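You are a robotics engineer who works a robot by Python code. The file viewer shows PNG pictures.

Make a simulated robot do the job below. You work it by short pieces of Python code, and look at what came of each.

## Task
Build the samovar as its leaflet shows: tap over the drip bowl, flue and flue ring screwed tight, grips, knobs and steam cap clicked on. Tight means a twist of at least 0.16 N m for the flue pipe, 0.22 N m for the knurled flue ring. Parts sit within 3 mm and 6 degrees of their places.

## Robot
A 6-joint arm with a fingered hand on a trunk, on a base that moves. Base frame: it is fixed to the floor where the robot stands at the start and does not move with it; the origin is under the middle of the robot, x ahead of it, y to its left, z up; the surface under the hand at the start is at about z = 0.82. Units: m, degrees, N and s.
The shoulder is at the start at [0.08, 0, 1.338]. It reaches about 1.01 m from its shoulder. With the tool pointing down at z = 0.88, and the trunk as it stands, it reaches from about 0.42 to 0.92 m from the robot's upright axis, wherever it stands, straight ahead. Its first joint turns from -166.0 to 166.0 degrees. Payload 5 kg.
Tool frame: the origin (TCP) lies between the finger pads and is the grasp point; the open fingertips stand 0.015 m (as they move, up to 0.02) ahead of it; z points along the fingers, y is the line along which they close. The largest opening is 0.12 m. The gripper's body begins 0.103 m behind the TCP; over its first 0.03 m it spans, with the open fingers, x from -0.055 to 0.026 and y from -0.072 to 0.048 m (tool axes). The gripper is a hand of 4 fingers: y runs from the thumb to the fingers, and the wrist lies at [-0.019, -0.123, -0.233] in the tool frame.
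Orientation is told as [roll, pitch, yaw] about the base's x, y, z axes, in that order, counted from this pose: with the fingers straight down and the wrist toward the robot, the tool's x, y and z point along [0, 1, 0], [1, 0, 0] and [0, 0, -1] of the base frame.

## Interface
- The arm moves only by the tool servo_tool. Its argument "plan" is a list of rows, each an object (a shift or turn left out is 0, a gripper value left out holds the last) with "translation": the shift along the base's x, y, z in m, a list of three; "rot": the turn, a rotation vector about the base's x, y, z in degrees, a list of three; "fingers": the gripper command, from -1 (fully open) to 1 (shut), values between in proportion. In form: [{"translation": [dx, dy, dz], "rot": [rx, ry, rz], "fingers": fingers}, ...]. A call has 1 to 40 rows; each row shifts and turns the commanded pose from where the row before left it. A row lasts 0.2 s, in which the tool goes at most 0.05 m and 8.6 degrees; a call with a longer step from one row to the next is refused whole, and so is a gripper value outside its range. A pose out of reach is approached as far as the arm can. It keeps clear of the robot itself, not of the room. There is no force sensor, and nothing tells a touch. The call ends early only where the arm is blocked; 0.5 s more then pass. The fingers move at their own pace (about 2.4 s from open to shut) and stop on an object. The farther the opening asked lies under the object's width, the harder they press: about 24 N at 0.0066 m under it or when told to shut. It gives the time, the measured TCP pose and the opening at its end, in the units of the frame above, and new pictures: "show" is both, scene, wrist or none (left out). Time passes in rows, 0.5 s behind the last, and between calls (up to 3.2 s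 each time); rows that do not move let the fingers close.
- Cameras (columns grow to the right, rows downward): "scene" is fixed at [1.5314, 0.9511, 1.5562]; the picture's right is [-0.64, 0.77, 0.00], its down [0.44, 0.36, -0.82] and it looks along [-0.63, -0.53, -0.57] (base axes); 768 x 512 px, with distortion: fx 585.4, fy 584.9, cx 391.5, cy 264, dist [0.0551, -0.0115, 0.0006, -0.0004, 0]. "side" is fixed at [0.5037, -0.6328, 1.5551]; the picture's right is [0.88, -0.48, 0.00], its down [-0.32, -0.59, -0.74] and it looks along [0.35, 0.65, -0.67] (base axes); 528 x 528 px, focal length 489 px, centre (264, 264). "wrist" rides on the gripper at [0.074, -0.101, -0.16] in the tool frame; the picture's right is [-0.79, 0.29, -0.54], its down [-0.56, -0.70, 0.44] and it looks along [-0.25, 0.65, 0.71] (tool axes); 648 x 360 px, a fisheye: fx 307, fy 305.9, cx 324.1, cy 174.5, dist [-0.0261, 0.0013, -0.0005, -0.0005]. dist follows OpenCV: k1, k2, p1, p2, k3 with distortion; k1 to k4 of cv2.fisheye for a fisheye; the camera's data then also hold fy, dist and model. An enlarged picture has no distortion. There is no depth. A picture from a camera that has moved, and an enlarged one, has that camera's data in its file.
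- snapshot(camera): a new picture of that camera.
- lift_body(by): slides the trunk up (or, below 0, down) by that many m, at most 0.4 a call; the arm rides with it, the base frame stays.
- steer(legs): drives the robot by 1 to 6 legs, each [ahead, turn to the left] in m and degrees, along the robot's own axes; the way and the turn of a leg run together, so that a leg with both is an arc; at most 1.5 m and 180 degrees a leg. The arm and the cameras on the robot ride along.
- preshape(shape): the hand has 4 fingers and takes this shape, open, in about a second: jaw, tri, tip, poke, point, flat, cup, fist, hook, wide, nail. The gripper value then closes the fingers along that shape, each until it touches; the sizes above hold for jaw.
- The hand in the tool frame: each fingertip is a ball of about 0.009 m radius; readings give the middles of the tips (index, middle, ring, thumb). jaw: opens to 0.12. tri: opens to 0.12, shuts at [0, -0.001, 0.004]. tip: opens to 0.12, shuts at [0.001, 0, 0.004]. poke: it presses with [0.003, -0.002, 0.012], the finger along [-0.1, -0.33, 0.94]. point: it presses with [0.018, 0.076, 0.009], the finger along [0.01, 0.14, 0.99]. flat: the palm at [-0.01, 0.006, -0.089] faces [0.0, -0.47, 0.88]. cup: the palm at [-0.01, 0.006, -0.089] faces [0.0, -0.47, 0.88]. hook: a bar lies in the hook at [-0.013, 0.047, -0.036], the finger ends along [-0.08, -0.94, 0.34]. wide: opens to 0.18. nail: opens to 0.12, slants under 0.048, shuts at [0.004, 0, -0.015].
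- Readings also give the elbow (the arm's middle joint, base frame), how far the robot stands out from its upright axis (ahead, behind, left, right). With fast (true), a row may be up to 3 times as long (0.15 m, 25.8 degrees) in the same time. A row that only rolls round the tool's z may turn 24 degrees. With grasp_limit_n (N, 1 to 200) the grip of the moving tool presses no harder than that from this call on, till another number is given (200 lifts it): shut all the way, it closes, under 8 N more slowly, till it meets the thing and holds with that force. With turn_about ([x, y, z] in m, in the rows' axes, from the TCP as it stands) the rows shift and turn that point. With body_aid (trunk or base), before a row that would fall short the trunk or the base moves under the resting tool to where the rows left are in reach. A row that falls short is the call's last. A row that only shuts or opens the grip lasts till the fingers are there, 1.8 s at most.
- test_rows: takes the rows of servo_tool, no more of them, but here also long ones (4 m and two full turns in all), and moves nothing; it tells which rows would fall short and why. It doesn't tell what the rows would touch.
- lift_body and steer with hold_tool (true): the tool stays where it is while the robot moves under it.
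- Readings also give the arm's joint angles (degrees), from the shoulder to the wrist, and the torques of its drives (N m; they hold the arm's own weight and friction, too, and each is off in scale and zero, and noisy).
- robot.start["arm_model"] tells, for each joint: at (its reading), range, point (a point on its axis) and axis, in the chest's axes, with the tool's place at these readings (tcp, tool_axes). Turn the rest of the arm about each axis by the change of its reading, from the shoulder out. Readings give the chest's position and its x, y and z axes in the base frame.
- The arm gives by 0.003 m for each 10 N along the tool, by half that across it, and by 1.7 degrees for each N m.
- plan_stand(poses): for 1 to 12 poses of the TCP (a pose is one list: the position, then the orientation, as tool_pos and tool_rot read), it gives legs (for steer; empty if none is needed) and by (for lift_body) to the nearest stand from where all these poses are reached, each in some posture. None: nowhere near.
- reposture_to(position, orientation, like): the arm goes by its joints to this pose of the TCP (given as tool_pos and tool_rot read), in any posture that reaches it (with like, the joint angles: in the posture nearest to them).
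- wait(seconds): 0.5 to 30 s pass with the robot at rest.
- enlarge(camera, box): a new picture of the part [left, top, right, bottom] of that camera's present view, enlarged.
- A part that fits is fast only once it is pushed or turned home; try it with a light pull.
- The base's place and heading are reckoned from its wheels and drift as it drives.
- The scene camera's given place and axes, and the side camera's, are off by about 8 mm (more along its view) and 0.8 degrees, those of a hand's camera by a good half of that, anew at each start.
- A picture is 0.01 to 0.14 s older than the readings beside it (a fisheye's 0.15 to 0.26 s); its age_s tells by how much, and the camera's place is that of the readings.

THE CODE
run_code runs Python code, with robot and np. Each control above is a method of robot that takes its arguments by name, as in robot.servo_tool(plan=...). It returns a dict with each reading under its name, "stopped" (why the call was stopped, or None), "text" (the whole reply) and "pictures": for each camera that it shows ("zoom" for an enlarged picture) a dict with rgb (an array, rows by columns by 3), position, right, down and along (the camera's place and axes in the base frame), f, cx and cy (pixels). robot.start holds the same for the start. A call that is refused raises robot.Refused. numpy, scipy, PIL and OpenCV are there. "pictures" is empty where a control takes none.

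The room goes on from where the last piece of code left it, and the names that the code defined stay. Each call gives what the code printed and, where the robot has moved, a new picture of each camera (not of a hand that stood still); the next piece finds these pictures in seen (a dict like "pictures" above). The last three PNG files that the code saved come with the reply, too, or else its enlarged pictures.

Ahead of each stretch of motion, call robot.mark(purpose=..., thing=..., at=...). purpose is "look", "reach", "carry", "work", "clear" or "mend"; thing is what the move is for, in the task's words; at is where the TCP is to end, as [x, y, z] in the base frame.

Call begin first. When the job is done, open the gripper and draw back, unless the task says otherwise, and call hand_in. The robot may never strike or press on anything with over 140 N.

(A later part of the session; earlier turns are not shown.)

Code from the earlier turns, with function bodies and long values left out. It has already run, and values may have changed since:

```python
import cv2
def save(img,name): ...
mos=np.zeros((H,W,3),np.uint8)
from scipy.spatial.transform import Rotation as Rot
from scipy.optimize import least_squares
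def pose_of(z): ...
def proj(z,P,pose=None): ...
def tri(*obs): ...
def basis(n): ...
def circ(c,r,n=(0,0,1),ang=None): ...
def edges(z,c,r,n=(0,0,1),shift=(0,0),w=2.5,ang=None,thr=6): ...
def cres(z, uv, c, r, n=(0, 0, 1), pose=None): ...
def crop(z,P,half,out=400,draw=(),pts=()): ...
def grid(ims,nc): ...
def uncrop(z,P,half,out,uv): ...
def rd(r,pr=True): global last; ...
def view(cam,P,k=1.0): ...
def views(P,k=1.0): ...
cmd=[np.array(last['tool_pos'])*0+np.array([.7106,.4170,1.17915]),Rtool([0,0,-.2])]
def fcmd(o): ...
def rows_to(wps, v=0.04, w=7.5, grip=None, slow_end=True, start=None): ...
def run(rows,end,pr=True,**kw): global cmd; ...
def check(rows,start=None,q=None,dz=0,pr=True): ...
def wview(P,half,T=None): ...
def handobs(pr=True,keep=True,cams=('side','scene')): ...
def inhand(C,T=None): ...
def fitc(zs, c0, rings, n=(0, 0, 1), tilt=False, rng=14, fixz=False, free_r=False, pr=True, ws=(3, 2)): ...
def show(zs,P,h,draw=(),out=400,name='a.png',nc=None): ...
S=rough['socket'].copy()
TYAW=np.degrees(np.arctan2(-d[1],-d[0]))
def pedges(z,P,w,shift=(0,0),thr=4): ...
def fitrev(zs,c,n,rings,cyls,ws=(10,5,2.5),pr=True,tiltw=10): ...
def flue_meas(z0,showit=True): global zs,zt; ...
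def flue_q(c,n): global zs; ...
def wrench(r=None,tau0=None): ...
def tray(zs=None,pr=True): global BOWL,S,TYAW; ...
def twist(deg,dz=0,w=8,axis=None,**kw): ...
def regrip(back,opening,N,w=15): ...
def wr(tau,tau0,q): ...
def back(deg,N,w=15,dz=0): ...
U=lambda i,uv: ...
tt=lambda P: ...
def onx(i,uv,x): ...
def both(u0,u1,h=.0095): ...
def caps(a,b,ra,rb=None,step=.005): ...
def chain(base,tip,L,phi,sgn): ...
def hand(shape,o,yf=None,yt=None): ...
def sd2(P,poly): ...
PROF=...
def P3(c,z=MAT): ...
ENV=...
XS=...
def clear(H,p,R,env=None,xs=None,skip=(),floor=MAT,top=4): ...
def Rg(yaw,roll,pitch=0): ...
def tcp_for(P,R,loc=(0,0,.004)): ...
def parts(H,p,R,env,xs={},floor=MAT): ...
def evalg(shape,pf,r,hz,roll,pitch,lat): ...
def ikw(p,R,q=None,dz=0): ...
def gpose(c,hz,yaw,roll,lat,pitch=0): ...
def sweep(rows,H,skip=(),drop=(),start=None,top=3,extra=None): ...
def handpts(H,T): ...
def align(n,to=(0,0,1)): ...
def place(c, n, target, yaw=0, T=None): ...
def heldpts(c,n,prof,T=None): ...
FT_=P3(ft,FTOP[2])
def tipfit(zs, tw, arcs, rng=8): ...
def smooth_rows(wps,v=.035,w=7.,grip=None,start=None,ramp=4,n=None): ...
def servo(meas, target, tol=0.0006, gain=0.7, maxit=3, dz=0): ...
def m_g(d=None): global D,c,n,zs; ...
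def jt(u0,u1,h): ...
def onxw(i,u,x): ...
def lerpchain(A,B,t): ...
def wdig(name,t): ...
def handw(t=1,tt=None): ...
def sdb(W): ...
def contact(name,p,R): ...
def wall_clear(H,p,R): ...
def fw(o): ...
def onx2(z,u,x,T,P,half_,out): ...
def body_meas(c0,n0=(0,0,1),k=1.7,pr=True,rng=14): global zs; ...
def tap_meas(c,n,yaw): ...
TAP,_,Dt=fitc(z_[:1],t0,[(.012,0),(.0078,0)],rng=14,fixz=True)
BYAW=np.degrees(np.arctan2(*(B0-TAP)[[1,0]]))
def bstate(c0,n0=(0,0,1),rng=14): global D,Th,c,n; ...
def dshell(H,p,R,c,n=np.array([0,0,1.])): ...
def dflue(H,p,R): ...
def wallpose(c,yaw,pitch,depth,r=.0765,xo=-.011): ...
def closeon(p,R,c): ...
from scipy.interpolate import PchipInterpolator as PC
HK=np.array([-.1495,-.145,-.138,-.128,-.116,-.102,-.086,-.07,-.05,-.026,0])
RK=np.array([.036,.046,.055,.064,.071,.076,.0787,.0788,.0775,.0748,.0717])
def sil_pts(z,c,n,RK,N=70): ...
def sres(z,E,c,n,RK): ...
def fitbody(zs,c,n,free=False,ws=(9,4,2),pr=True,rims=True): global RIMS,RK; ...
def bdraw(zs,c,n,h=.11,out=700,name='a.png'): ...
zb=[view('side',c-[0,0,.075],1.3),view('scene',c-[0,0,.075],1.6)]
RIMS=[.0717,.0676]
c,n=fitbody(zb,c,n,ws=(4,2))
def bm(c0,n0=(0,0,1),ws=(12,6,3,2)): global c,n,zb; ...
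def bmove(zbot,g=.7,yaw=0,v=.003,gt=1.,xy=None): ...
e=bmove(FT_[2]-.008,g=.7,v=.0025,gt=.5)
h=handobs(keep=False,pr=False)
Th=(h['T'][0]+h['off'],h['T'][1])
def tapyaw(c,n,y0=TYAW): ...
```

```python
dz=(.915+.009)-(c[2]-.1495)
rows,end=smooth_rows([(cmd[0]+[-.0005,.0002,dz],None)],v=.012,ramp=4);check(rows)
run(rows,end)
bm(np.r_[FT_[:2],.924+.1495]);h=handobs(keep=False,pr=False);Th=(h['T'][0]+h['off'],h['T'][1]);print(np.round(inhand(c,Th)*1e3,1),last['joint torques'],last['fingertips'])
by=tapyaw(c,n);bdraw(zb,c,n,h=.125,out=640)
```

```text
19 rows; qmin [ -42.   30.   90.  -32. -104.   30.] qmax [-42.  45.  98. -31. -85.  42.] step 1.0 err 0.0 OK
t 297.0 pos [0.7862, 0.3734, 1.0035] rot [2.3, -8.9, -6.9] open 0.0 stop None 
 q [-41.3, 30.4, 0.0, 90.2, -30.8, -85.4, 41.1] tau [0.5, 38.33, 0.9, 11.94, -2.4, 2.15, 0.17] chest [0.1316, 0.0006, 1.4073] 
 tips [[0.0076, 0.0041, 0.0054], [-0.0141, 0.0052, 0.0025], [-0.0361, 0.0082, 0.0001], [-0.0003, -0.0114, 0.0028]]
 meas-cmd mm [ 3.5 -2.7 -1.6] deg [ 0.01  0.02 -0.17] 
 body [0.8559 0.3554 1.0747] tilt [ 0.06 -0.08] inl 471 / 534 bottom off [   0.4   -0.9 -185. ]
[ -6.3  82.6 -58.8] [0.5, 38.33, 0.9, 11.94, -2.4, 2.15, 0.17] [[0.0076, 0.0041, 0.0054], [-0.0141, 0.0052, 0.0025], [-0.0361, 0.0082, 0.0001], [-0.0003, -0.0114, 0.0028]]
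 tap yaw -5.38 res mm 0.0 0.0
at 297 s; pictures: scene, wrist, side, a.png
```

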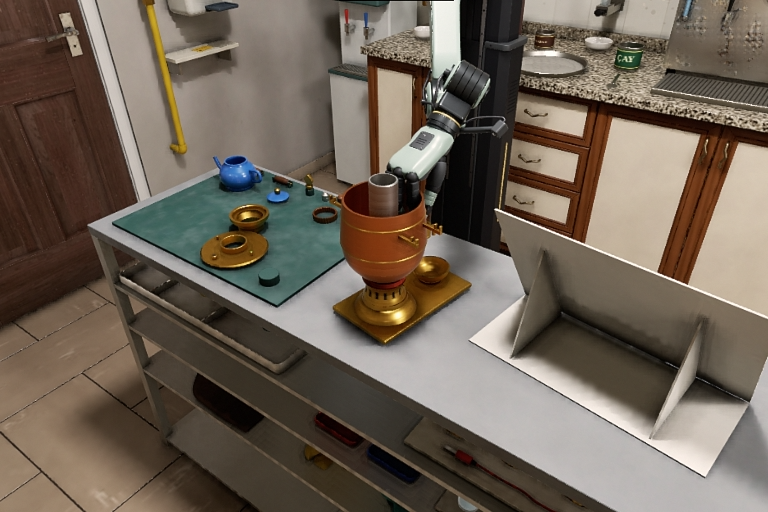

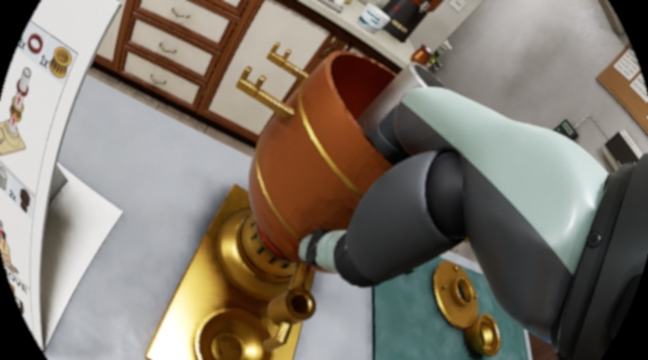

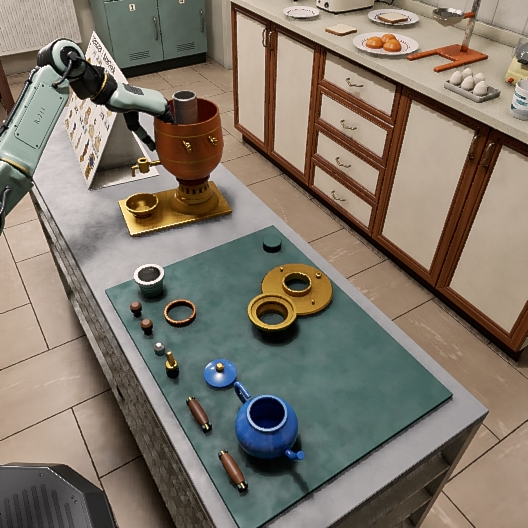

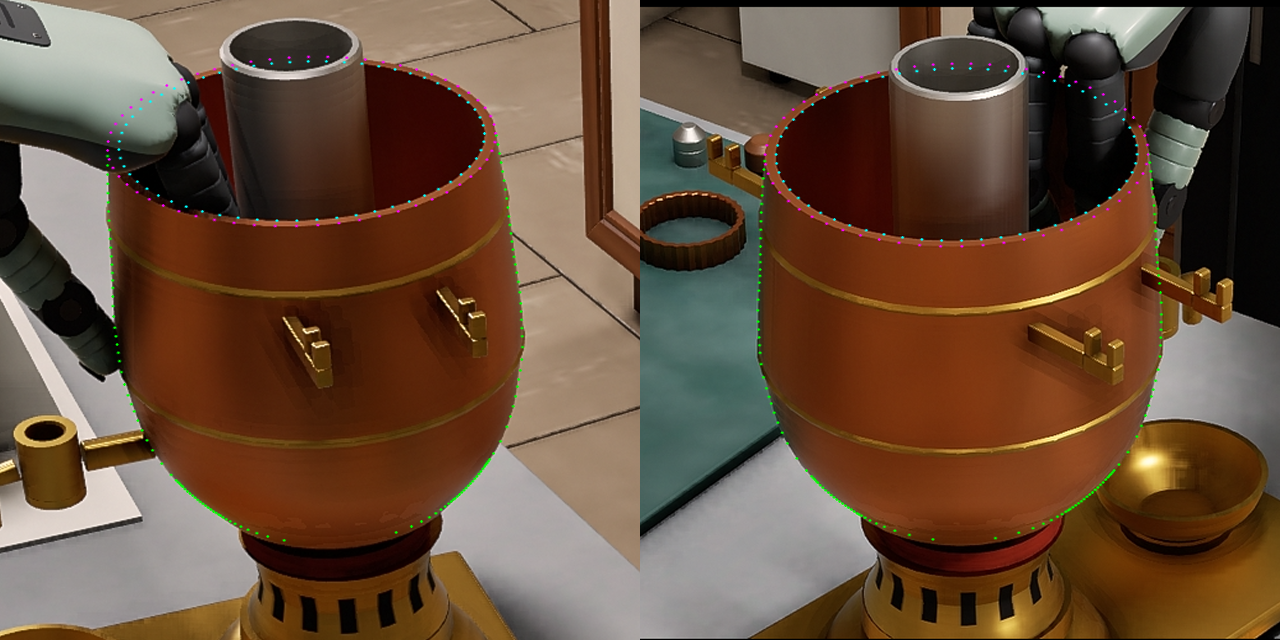

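```python
e=bmove(.915-.0025,g=.6,v=.003,gt=0,xy=S[:2]*.5+FT_[:2]*.5)
bm(e+[0,0,.0025]);h=handobs(keep=False,pr=False);Th=(h['T'][0]+h['off'],h['T'][1]);print(np.round(inhand(c,Th)*1e3,1),last['joint torques'],last['fingertips'])
by=tapyaw(c,n)
for o in(.004,.012,.02,.03):
    H=hand('jaw',o);print(o,dshell(H,*Th,c),dflue(H,*Th))
zq=views(c-[0.03,0,-.0],1.0)+[wview(c-[.04,0,0],.08)]
show(zq,c-[.035,0,0],.065,out=500,name='b.png')
zq=views(np.r_[S[:2],.915],.8);show(zq,np.r_[S[:2],.915],.05,out=500)
```

```text
meas-cmd mm [ 2.9 -1.7  1.3] deg [ 0.19 -0.1  -0.14] 
 body [0.8557 0.3562 1.0648] tilt [-0.08  0.09] inl 473 / 534 bottom off [   0.6   -0.5 -194.9]
[ -7.1  82.6 -59.2] [1.4, 34.73, 0.63, 9.97, -2.12, 2.15, 0.19] [[0.0066, 0.0044, 0.0051], [-0.0154, 0.0042, 0.0036], [-0.0348, 0.0087, 0.0], [-0.0003, -0.0104, 0.0033]]
 tap yaw -5.93 res mm 0.0 0.0
0.004 {'idx': 5.2, 'idxT': 1.8, 'mid': 10.0, 'midT': 4.5, 'ring': 0.6, 'ringT': -1.6, 'th': 2.2, 'thT': -4.1, 'palm': 17.1, 'wrist': 73.9} {'idx': 11.9, 'idxT': 27.9, 'mid': 6.4, 'midT': 25.4, 'ring': 13.0, 'ringT': 31.4, 'th': 53.8, 'thT': 47.8, 'palm': 16.8, 'wrist': 96.2}
0.012 {'idx': 6.2, 'idxT': 5.6, 'mid': 12.8, 'midT': 8.4, 'ring': 2.3, 'ringT': 2.0, 'th': 5.9, 'thT': -0.2, 'palm': 17.1, 'wrist': 73.9} {'idx': 10.0, 'idxT': 24.2, 'mid': 4.7, 'midT': 21.5, 'ring': 9.6, 'ringT': 27.8, 'th': 57.5, 'thT': 51.7, 'palm': 16.8, 'wrist': 96.2}
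0.02 {'idx': 7.3, 'idxT': 9.3, 'mid': 14.0, 'midT': 12.3, 'ring': 3.7, 'ringT': 5.5, 'th': 9.4, 'thT': 3.7, 'palm': 17.1, 'wrist': 73.9} {'idx': 8.0, 'idxT': 20.4, 'mid': 2.7, 'midT': 17.6, 'ring': 6.8, 'ringT': 24.3, 'th': 61.1, 'thT': 55.7, 'palm': 16.8, 'wrist': 96.2}
0.03 {'idx': 8.7, 'idxT': 13.9, 'mid': 16.0, 'midT': 17.2, 'ring': 5.3, 'ringT': 9.9, 'th': 13.9, 'thT': 8.5, 'palm': 17.1, 'wrist': 73.9} {'idx': 4.8, 'idxT': 15.7, 'mid': -1.8, 'midT': 12.6, 'ring': 4.0, 'ringT': 19.9, 'th': 65.6, 'thT': 60.6, 'palm': 16.8, 'wrist': 96.2}
at 298 s; pictures: scene, wrist, side, b.png, a.png
```

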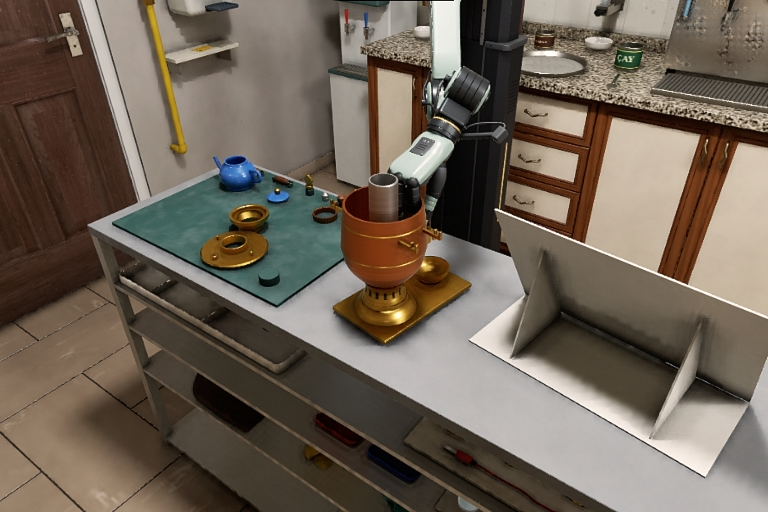

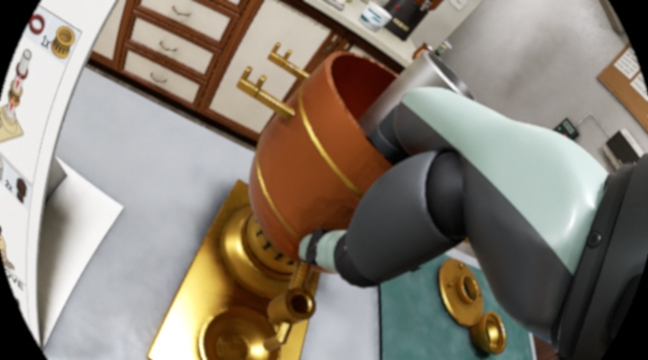

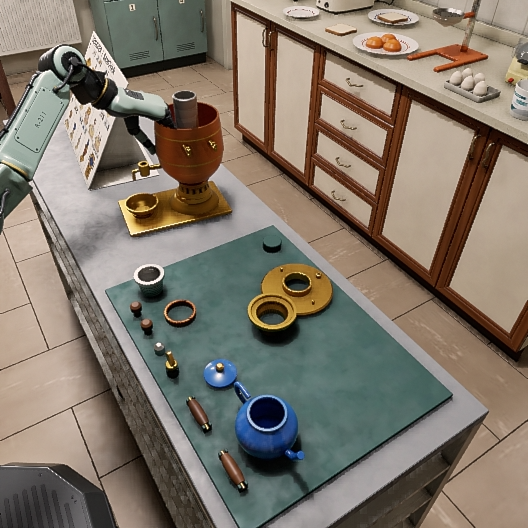

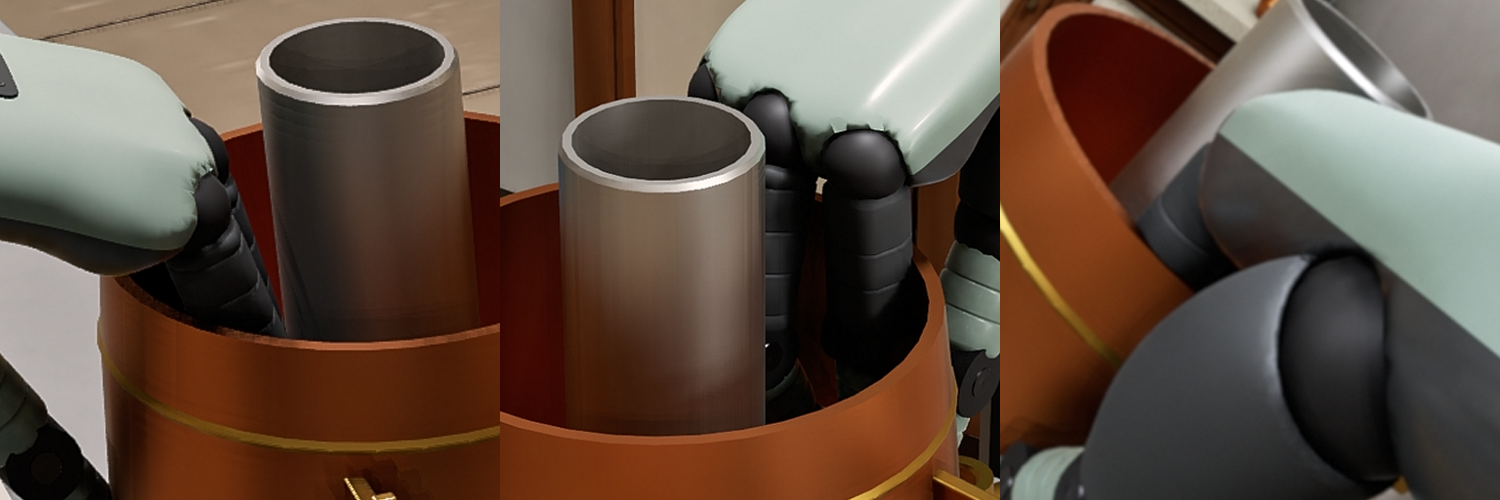

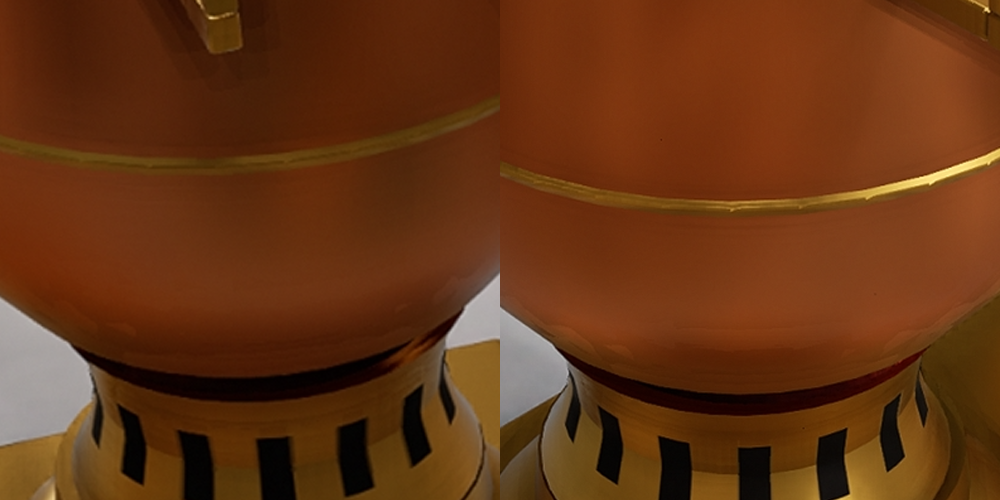

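```python
BC=c.copy();fT=np.array([np.cos(np.radians(TYAW)),np.sin(np.radians(TYAW)),0]);lT=np.cross([0,0,1],fT)
SHELL=[(r,h) for r,h in zip(RK,HK)]+[(r-.004,h) for r,h in list(zip(RK,HK))[::-1]]
res=[]
for o in(.016,.022):
  H=hand('jaw',o);H={k:v for k,v in H.items() if k not in('wrist',)}
  for dz in(0,.015,.03,.045,.06,.075,.09):
    best=None
    for dp in(0,-3,-6,3):
      for df in np.arange(-.004,.0121,.001):
        R=Rot.from_rotvec(lT*dp,degrees=True).as_matrix()@Th[1];p=Th[0]+fT*df+[0,0,dz]
        a=dshell(H,p,R,BC);b=dflue(H,p,R);m=min(min(a.values()),min(b.values())+1)
        if best is None or m>best[0]+.5: best=(m,dp,round(df*1e3),min(a,key=a.get),min(a.values()),min(b,key=b.get),min(b.values()))
    print(o,dz,best)
```

```text
0.016 0 (3.0, 3, -1, 'thT', 3.0, 'mid', 2.2)
0.016 0.015 (2.4, 0, 0, 'thT', 2.4, 'mid', 3.7)
0.016 0.03 (2.2, 0, 1, 'ringT', 2.2, 'mid', 2.7)
0.016 0.045 (1.9, 0, 2, 'ringT', 1.9, 'mid', 1.7)
0.016 0.06 (1.8, -3, 4, 'ringT', 1.8, 'mid', 2.1)
0.016 0.075 (2.8, -3, 4, 'ringT', 2.8, 'mid', 2.7)
0.016 0.09 (11.4, -6, -4, 'idxT', 11.4, 'mid', 11.8)
0.022 0 (3.9, 3, -3, 'ringT', 4.0, 'mid', 2.9)
0.022 0.015 (4.9, -3, 0, 'ringT', 4.9, 'mid', 4.5)
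0.022 0.03 (4.5, -3, 1, 'ringT', 4.7, 'mid', 3.5)
0.022 0.045 (4.0, -6, 2, 'ringT', 4.0, 'mid', 3.6)
0.022 0.06 (3.2, -6, 3, 'ringT', 3.2, 'mid', 2.6)
0.022 0.075 (4.3, -6, 2, 'ringT', 4.3, 'mid', 3.6)
0.022 0.09 (10.5, -6, -4, 'idxT', 13.1, 'mid', 9.5)
at 298 s; pictures: none, as the robot has not moved
```

```python
print(mos.shape);save(mos,'m.png')
K0=np.array([.6161,-.1061,.865]);zk=views(K0,.7);show(zk,K0,.04,out=640,name='k.png')
G0=[np.array([.623,-.207,.845]),np.array([.63,-.31,.845])];zg=[views(g,1.) for g in G0]
save(grid([crop(z,g,.055,600) for g,zz in zip(G0,zg) for z in zz],2),'g.png')
```

```text
(1950, 3000, 3)
at 298 s; pictures: k.png, g.png
```

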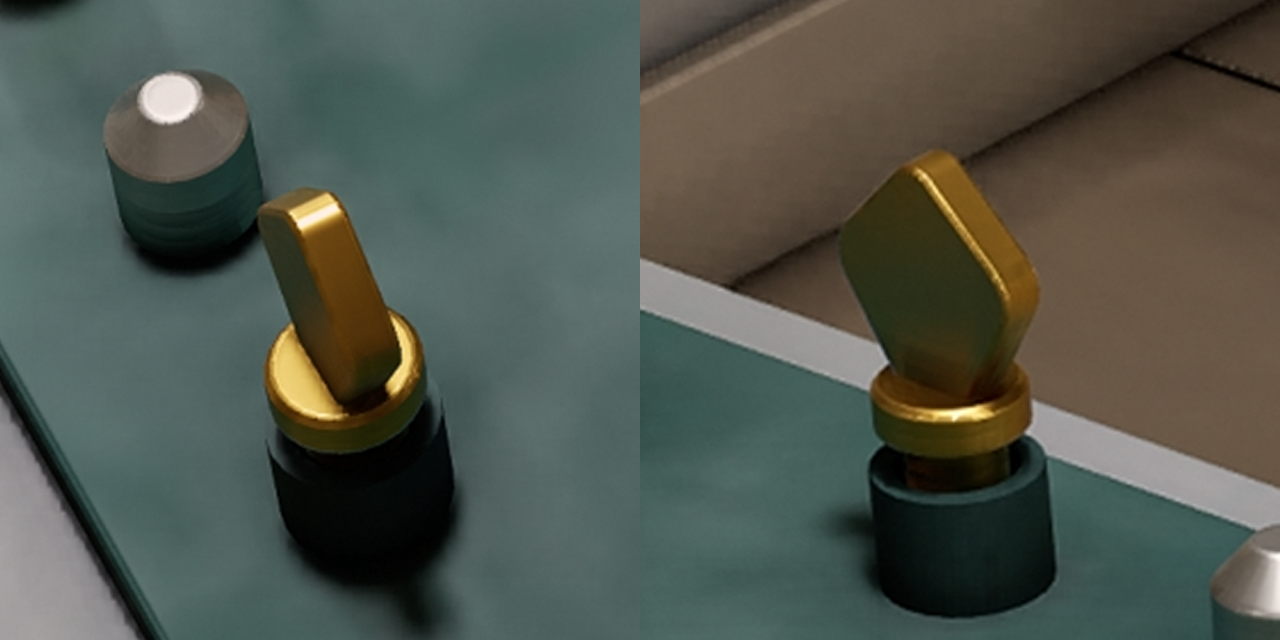

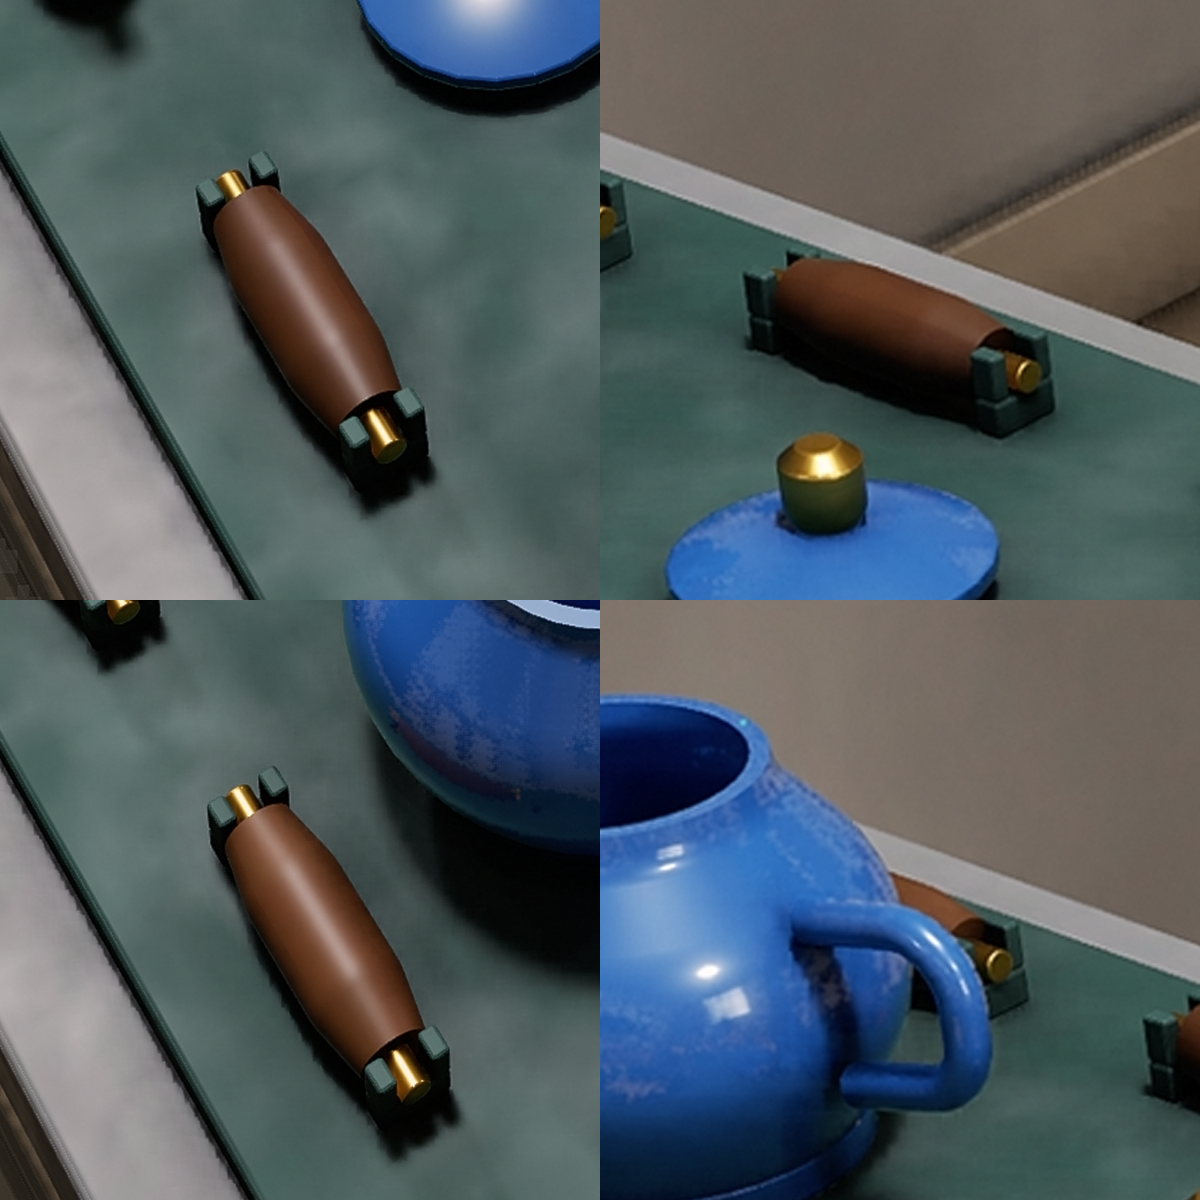

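```python
save(cv2.resize(mos,(1800,1170),interpolation=cv2.INTER_AREA),'m2.png')
```

```text
at 298 s; pictures: m2.png
```

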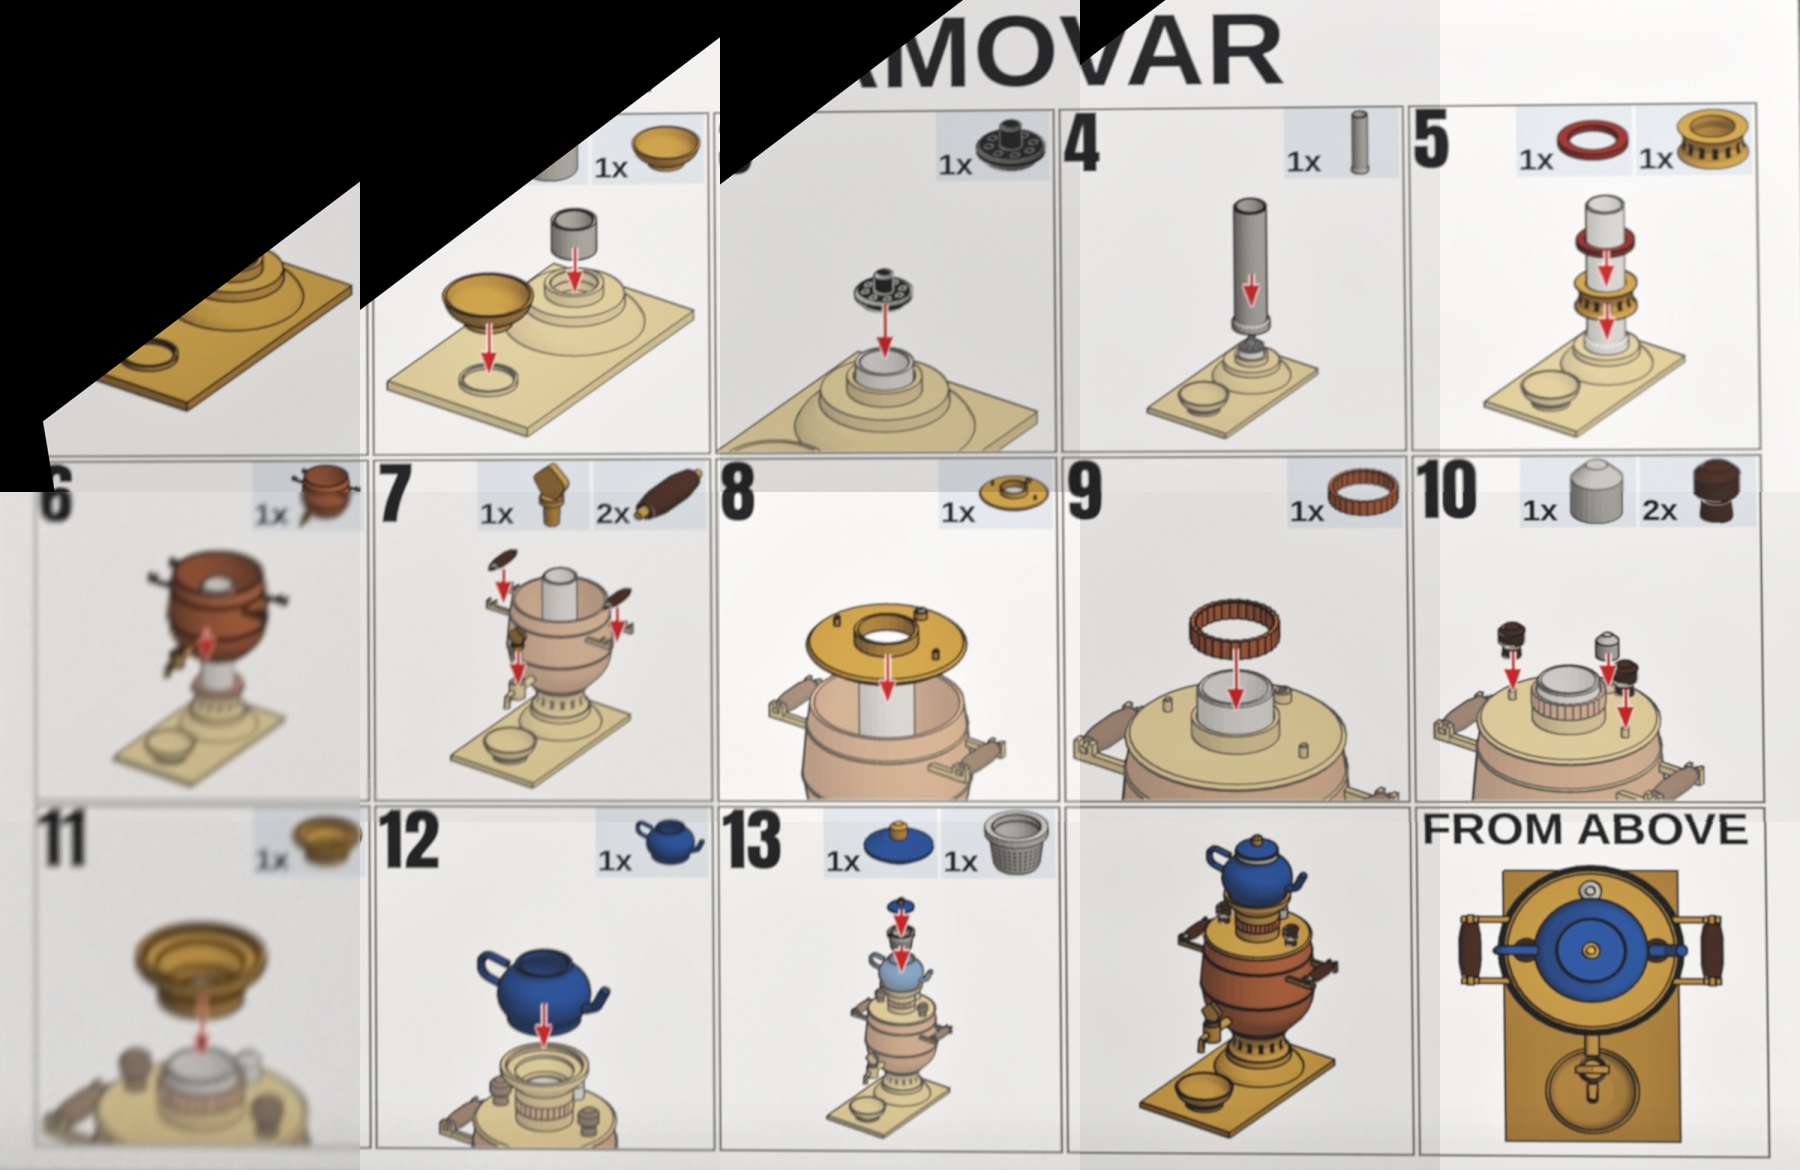

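```python
U=lambda i,uv:(zk[i],uncrop(zk[i],K0,.04,640,uv))
print('apex',tri(U(0,(300,200)),U(1,(930-640,157))))
print('collar top',tri(U(0,(345,366)),U(1,(951-640,388))))
print('holder top',tri(U(0,(355,420)),U(1,(957-640,466))))
# generic outline fit of a rounded diamond plate
def dia_pts(c,yaw,a,t,rc,side,N=14):
    # outline of one face: corners at +-a (centres of the roundings at a-rc*sqrt2)
    m=np.array([np.cos(yaw),np.sin(yaw),0]);u=np.array([-m[1],m[0],0]);k=a-rc*np.sqrt(2);P=[]
    for i,(cx,cz) in enumerate([(1,0),(0,1),(-1,0)]):
        for th in np.radians(np.linspace(-45,45,5)+90*i): P.append((k*cx+rc*np.cos(th),k*cz+rc*np.sin(th)))
    P=[(P[0][0]-.007,P[0][1]-.007)]+P+[(P[-1][0]+.007,P[-1][1]-.007)];P=np.array(P)
    s=np.r_[0,np.cumsum(np.linalg.norm(np.diff(P,axis=0),axis=1))];ss=np.linspace(0,s[-1],50);P=np.c_[np.interp(ss,s,P[:,0]),np.interp(ss,s,P[:,1])]
    return c+P[:,:1]*u+P[:,1:]*np.array([0,0,1.])+m*side*t/2
kc,_,Dk=fitc(zk,np.array([.6165,-.106,.8575]),[(.0100,-.001,'near'),(.0100,-.0048,'near')],rng=20,free_r=False)
dc=np.r_[kc[:2],.8725]
show(zk,K0,.03,draw=Dk+[dia_pts(dc,np.radians(4),.0155,.007,.003,1),dia_pts(dc,np.radians(4),.0155,.007,.003,-1)],out=760,name='k.png')
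```

```text
apex (array([ 0.6172, -0.1062,  0.8882]), np.float64(0.0009161369682681428))
collar top (array([ 0.6178, -0.1072,  0.8558]), np.float64(0.00010011891994562198))
holder top (array([ 0.6178, -0.1075,  0.8448]), np.float64(6.856092938424591e-05))
 fit [ 0.6178 -0.1072  0.8572] tilt deg [0. 0.] r [0.01 0.01] inl [60, 45]
at 298 s; pictures: k.png
```

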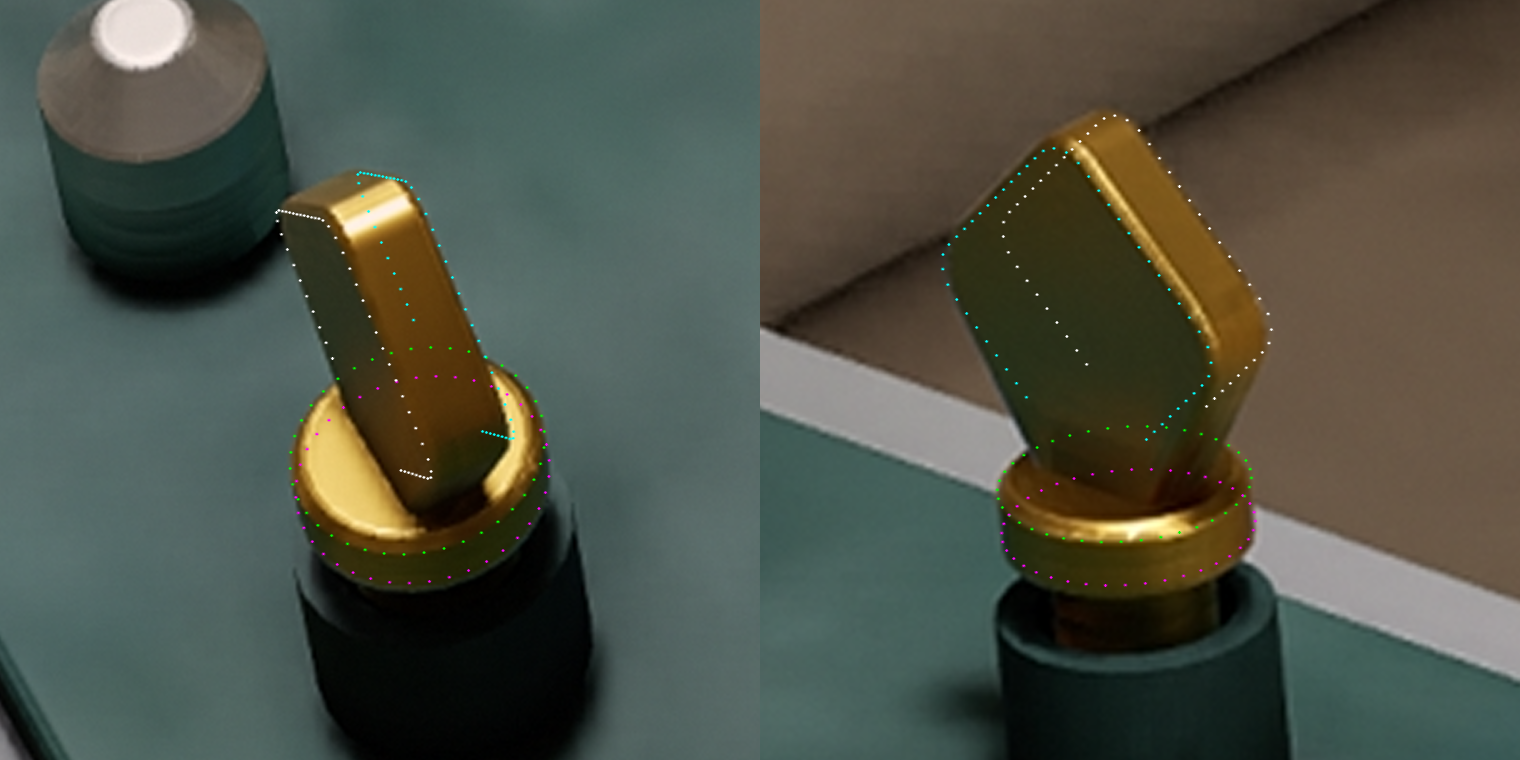

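```python
KEY=np.array([.6178,-.1072,.8535]);KYAW=4.
def bframe(c,yaw):
    f=np.array([np.cos(np.radians(yaw)),np.sin(np.radians(yaw)),0]);return f,np.cross([0,0,1],f)
fB,lB=bframe(BC,by)
def box(c,ax,hs):
    P=[]
    for i in range(3):
        j,k=[x for x in range(3) if x!=i]
        for a in(-1,1):
            for b in(-1,1): P.append(c+ax[j]*hs[j]*a+ax[k]*hs[k]*b+np.linspace(-1,1,max(3,int(hs[i]/.0007)))[:,None]*ax[i]*hs[i])
    return np.vstack(P)
FK=dict(u=.031,L=.105,g=.0035,w=.0045,t=.005,top=-.0235,seat=-.033,h=.007)
def forkpts(c,yaw,s,u,F=FK):
    f,l=bframe(c,yaw);ax=[f,l,np.array([0,0,1.])];o=c+f*u*F['u']
    P=[box(o+l*s*(F['L']+k*(F['g']+F['w']/2))+[0,0,(F['top']+F['seat'])/2],ax,(F['t']/2,F['w']/2,(F['top']-F['seat'])/2)) for k in(-1,1)]
    P.append(box(o+l*s*F['L']+[0,0,F['seat']-F['h']/2],ax,(F['t']/2,F['g']+F['w'],F['h']/2)));return np.vstack(P)
zfk={}
for cam,s in(('side',-1),('scene',1),('scene',-1),('side',1)):
    P=BC+lB*s*.105-[0,0,.03];zfk[cam,s]=view(cam,P,.7)
def showforks(keys,name='a.png',h=.017,out=400):
    save(grid([crop(zfk[cam,s],BC+lB*s*.103+fB*u*.031-[0,0,.031],h,out,draw=[forkpts(BC,by,s,u)] if dr else []) for dr in(0,1) for cam,s,u in keys],len(keys)),name)
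showforks([('side',-1,-1),('side',-1,1),('scene',1,1),('scene',1,-1)])
showforks([('scene',-1,1),('scene',-1,-1),('side',1,1),('side',1,-1)],'b.png',out=300)
```

```text
at 298 s; pictures: a.png, b.png
```

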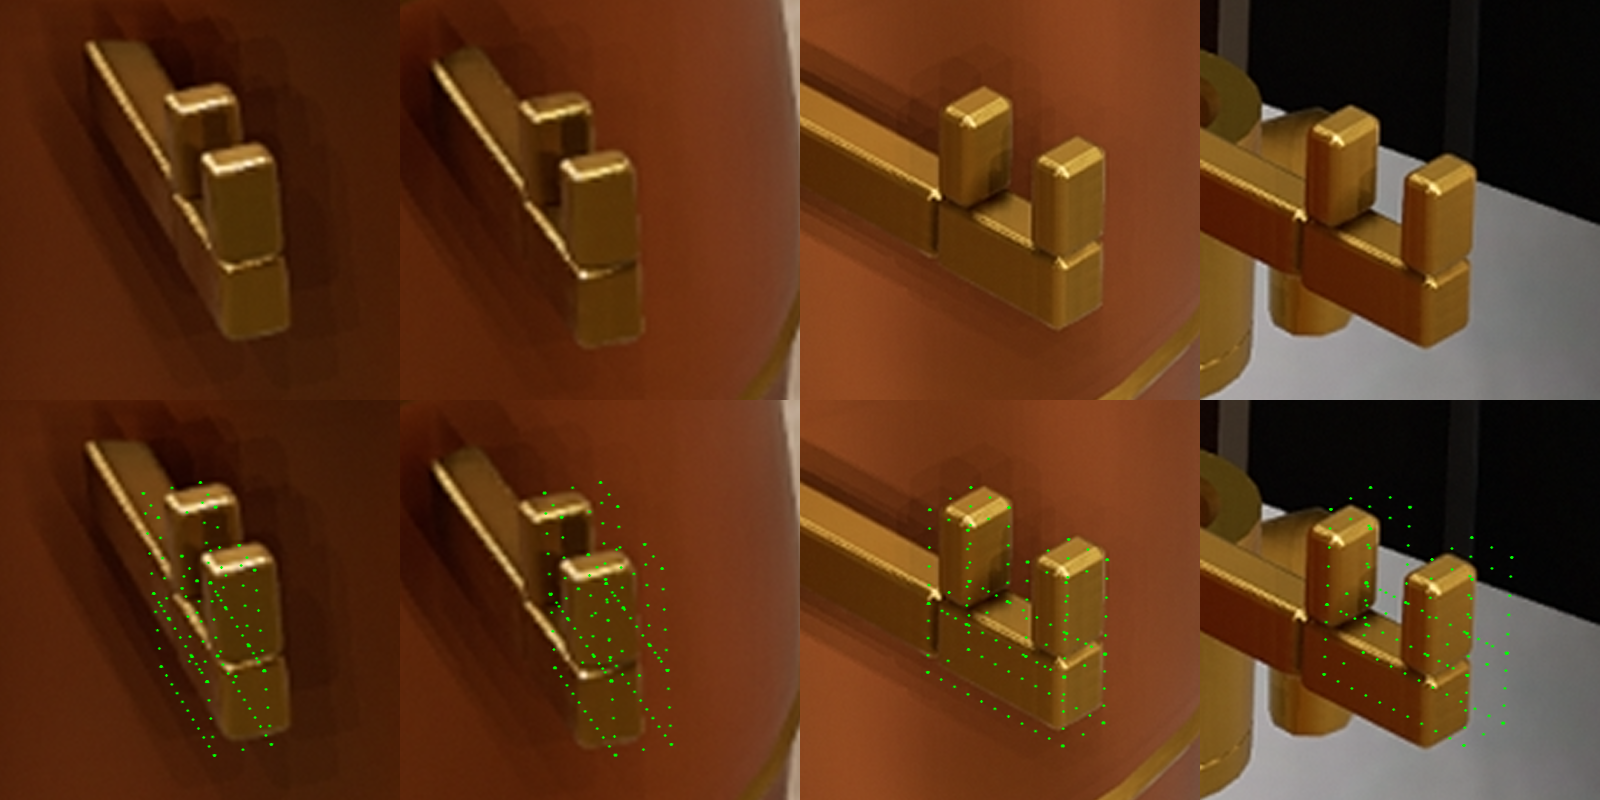

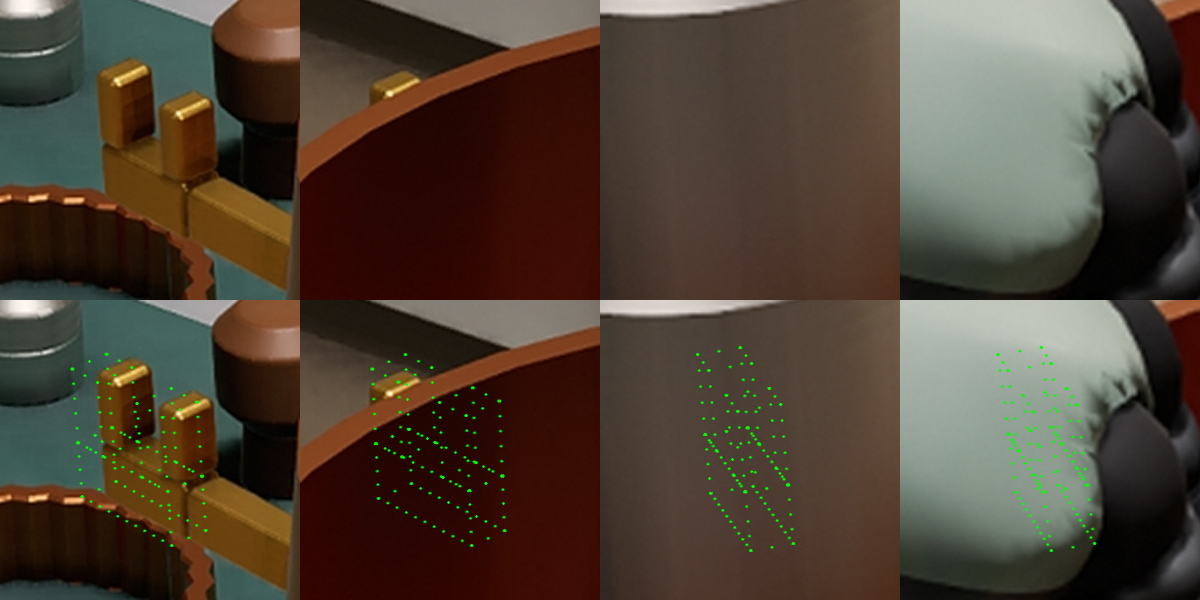

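```python
ob=[('side',-1,-1,400,-1,(201,93)),('side',-1,-1,400,1,(237,152)),('side',-1,1,400,-1,(154,100)),('side',-1,1,400,1,(196,159)),
('scene',1,1,400,-1,(176,102)),('scene',1,1,400,1,(272,152)),('scene',1,-1,400,-1,(144,120)),('scene',1,-1,400,1,(241,168)),('scene',-1,1,300,1,(124,68)),('scene',-1,1,300,-1,(187,99)),('scene',-1,-1,300,1,(95,80))]
ob2=[(zfk[cam,s],s,u,k,uncrop(zfk[cam,s],BC+lB*s*.103+fB*u*.031-[0,0,.031],.017,o,uv)) for cam,s,u,o,k,uv in ob]
def ff(x):
    f,l=bframe(BC,x[4]*1e3);return np.concatenate([proj(z,BC+f*u*x[0]+l*s*(x[1]+k*x[2])+[0,0,x[3]])-uv for z,s,u,k,uv in ob2])
s_=least_squares(ff,[.03,.104,.0057,-.0235,by/1e3],x_scale=1e-3);print(s_.x*1e3,np.round(s_.fun,1))
FK.update(u=s_.x[0],L=s_.x[1],w=.004,g=s_.x[2]-.002,top=s_.x[3],seat=s_.x[3]-.0095);by=s_.x[4]*1e3
showforks([('side',-1,-1),('side',-1,1),('scene',1,1),('scene',1,-1)],out=360)
def setbody(c,yaw):
    global BC,BYAW,fB,lB,TAP
    BC=c.copy();BYAW=yaw;fB,lB=bframe(c,yaw);TAP=c-fB*.1118-[0,0,.0999]
    PROF['body']=[(r,h+.1495) for r,h in zip(RK,HK)];ENV['body']=('body',c-[0,0,.1495])
    P=[]
    for s in(-1,1):
        for u in(-1,1):
            o=c+fB*u*FK['u'];P+=[np.r_[o+lB*s*t+[0,0,FK['seat']-.0035],.004] for t in np.arange(.07,.1101,.004)]+[np.r_[o+lB*s*(FK['L']+k*(FK['g']+.002))+[0,0,FK['top']-d],.003] for k in(-1,1) for d in(.003,.007)]
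    XS['forks']=np.array(P)
    PROF['tap']=[(.012,0),(.012,.026)];ENV['tap']=('tap',TAP-[0,0,.026])
    XS['pipe']=np.array([np.r_[c-fB*r-[0,0,.113],.005] for r in np.arange(.075,.138,.004)])
setbody(BC,by)
for yaw in(-35,-45,-55,-65,-80,-95):
    for roll in(0,10,20,-10):
        R=Rg(yaw,roll);p=TAP+[0,0,.006]-R[:,2]*.0045
        print(yaw,roll,clear(hand('tip',.02),p,R,top=2),clear(hand('tip',.036),p,R,top=1),np.round(ikw(p,R)[0][5]))
```

```text
[ 28.8774 103.9453   5.5526 -23.8106  -6.021 ] [-0.6  0.5 -0.2  1.1 -0.4  1.2 -0.4  1.5  0.8 -1.3  0.1 -1.2  0.5 -1.   0.8 -0.7  0.4 -0.3  0.2  1.   0.9  0.1]
-35 0 [(-11.1, 'body', 'idx'), (0.2, 'tap', 'idxT')] [(-13.7, 'body', 'idx')] -104.0
-35 10 [(-5.5, 'body', 'idx'), (0.2, 'tap', 'idxT')] [(-9.2, 'body', 'idx')] -99.0
-35 20 [(-3.0, 'body', 'idx'), (0.2, 'tap', 'idxT')] [(-7.3, 'body', 'idx')] -92.0
-35 -10 [(-18.7, 'body', 'idx'), (0.2, 'tap', 'idxT')] [(-19.8, 'body', 'idx')] -107.0
-45 0 [(-7.7, 'body', 'idx'), (0.2, 'tap', 'idxT')] [(-9.2, 'body', 'idx')] -108.0
-45 10 [(-0.8, 'body', 'idx'), (0.2, 'tap', 'idxT')] [(-4.0, 'body', 'idx')] -103.0
-45 20 [(0.2, 'tap', 'idxT'), (1.5, 'body', 'idx')] [(-1.7, 'body', 'idx')] -97.0
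-45 -10 [(-18.7, 'body', 'idx'), (0.2, 'tap', 'idxT')] [(-19.5, 'body', 'idx')] -110.0
-55 0 [(-3.1, 'body', 'idx'), (0.2, 'tap', 'idxT')] [(-3.9, 'body', 'idx')] -111.0
-55 10 [(0.2, 'tap', 'idxT'), (4.3, 'body', 'idx')] [(2.0, 'body', 'idx')] -107.0
-55 20 [(0.2, 'tap', 'idxT'), (6.6, 'body', 'idx')] [(4.6, 'body', 'idx')] -102.0
-55 -10 [(-17.2, 'body', 'idx'), (0.2, 'tap', 'idxT')] [(-17.6, 'body', 'idx')] -113.0
-65 0 [(0.2, 'tap', 'idxT'), (2.5, 'body', 'idx')] [(2.2, 'body', 'idx')] -114.0
-65 10 [(0.2, 'tap', 'idxT'), (9.7, 'body', 'idx')] [(7.2, 'tap', 'idxT')] -111.0
-65 20 [(0.2, 'tap', 'idxT'), (11.1, 'pipe', 'idxT')] [(7.2, 'tap', 'idxT')] -106.0
-65 -10 [(-13.0, 'body', 'idx'), (0.2, 'tap', 'idxT')] [(-13.1, 'body', 'idx')] -114.0
-80 0 [(0.2, 'tap', 'idxT'), (12.3, 'body', 'idx')] [(7.2, 'tap', 'idxT')] -117.0
-80 10 [(0.2, 'tap', 'idxT'), (12.4, 'pipe', 'idxT')] [(7.2, 'tap', 'idxT')] -116.0
-80 20 [(0.2, 'tap', 'idxT'), (12.4, 'pipe', 'idxT')] [(7.2, 'tap', 'idxT')] -113.0
-80 -10 [(-4.6, 'body', 'idx'), (0.2, 'tap', 'idxT')] [(-4.6, 'body', 'idx')] -102.0
-95 0 [(0.2, 'tap', 'idxT'), (12.9, 'pipe', 'idxT')] [(7.2, 'tap', 'idxT')] -114.0
-95 10 [(0.2, 'tap', 'idxT'), (12.9, 'pipe', 'idxT')] [(7.2, 'tap', 'idxT')] -118.0
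-95 20 [(0.2, 'tap', 'idxT'), (12.9, 'pipe', 'idxT')] [(7.2, 'tap', 'idxT')] -117.0
-95 -10 [(0.2, 'tap', 'idxT'), (1.6, 'body', 'palm')] [(1.6, 'body', 'palm')] -109.0
at 298 s; pictures: a.png
```

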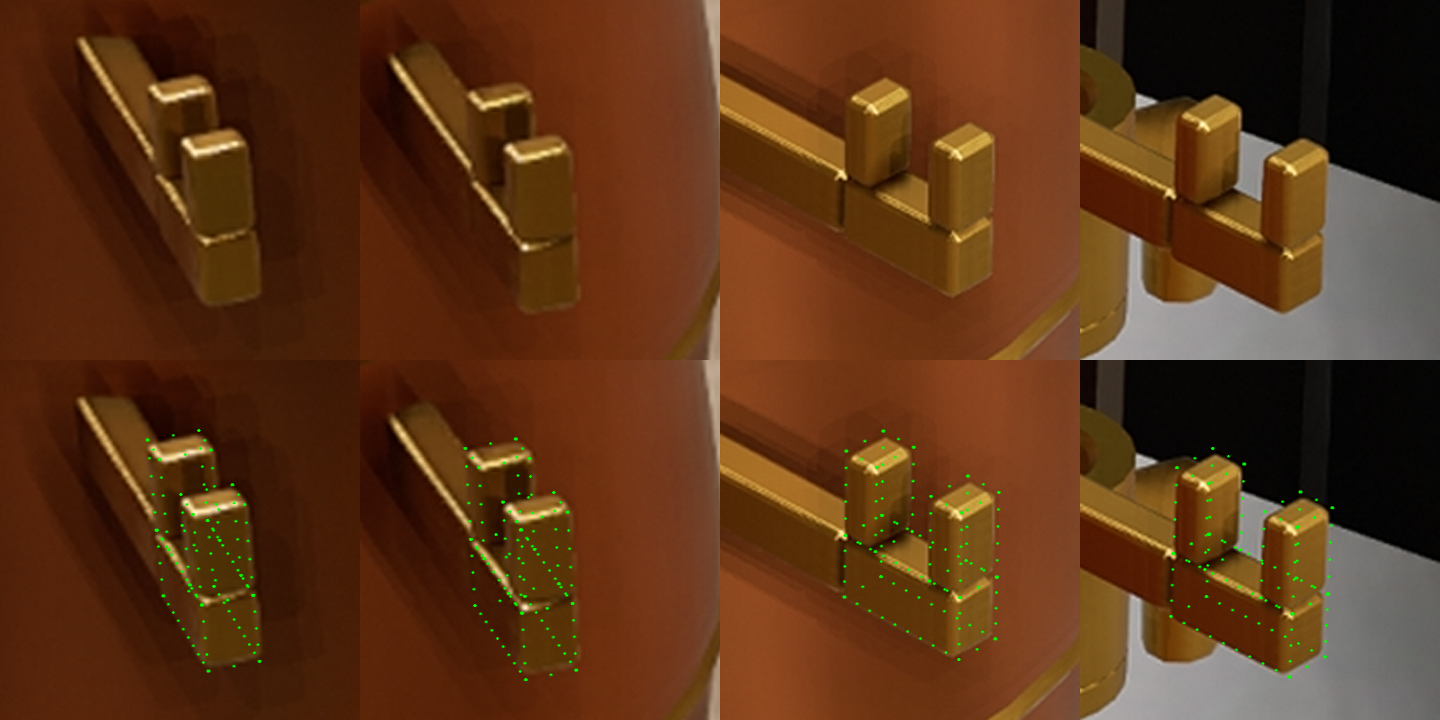

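```python
robot.mark(purpose='clear',thing='body',at=[0.72,0.32,1.11])
p0,Ra=cmd[0].copy(),cmd[1].copy()
def wp(dz,df,dp): return (p0+fT*df*1e-3+[0,0,dz+.001],Rot.from_rotvec(lT*dp,degrees=True).as_matrix()@Ra)
run([{'fingers':fcmd(.02)}],cmd,pr=False);print(last['opening'],last['fingertips'])
rows,end=smooth_rows([wp(.015,0,-2),wp(.03,1,-3),wp(.045,2,-5),wp(.06,3,-6),wp(.075,2,-6),wp(.098,-3,-6)],v=.011,ramp=2,grip=.02)
check(rows);run(rows,end)
bm(BC,ws=(5,3,2));by=tapyaw(c,n);bdraw(zb,c,n,h=.125,out=560)
```

```text
meas-cmd mm [-4.4 -3.4 -3.7] deg [ 0.24 -0.51 -1.03] 
0.0195 [[0.0069, 0.0197, 0.0057], [-0.0136, 0.0176, 0.0046], [-0.0351, 0.0237, 0.0011], [-0.0001, -0.0201, 0.004]]
12 rows; qmin [-44.  30.  89. -36. -91.  37.] qmax [-42.  33.  98. -32. -84.  42.] step 1.0 err 0.0 OK
t 303.7 pos [0.7835, 0.3751, 1.0895] rot [2.5, -14.9, -6.8] open 0.0195 stop None 
 q [-43.2, 33.3, 0.0, 97.9, -35.3, -90.2, 36.6] tau [-0.24, 32.3, 1.58, 7.74, -1.08, 1.26, 0.17] chest [0.1305, 0.0006, 1.4059] 
 tips [[0.0069, 0.0197, 0.0057], [-0.0143, 0.0196, 0.0051], [-0.0355, 0.0207, 0.0001], [-0.0001, -0.0201, 0.004]]
 meas-cmd mm [ 4.2 -1.7 -1.9] deg [ 0.06  0.02 -0.03] 
 body [0.8551 0.3555 1.0648] tilt [0.01 0.01] inl 518 / 580 bottom off [  -0.2   -1.1 -194.9]
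 tap yaw -5.56 res mm -0.0 0.0
at 304 s; pictures: scene, wrist, side, a.png
```

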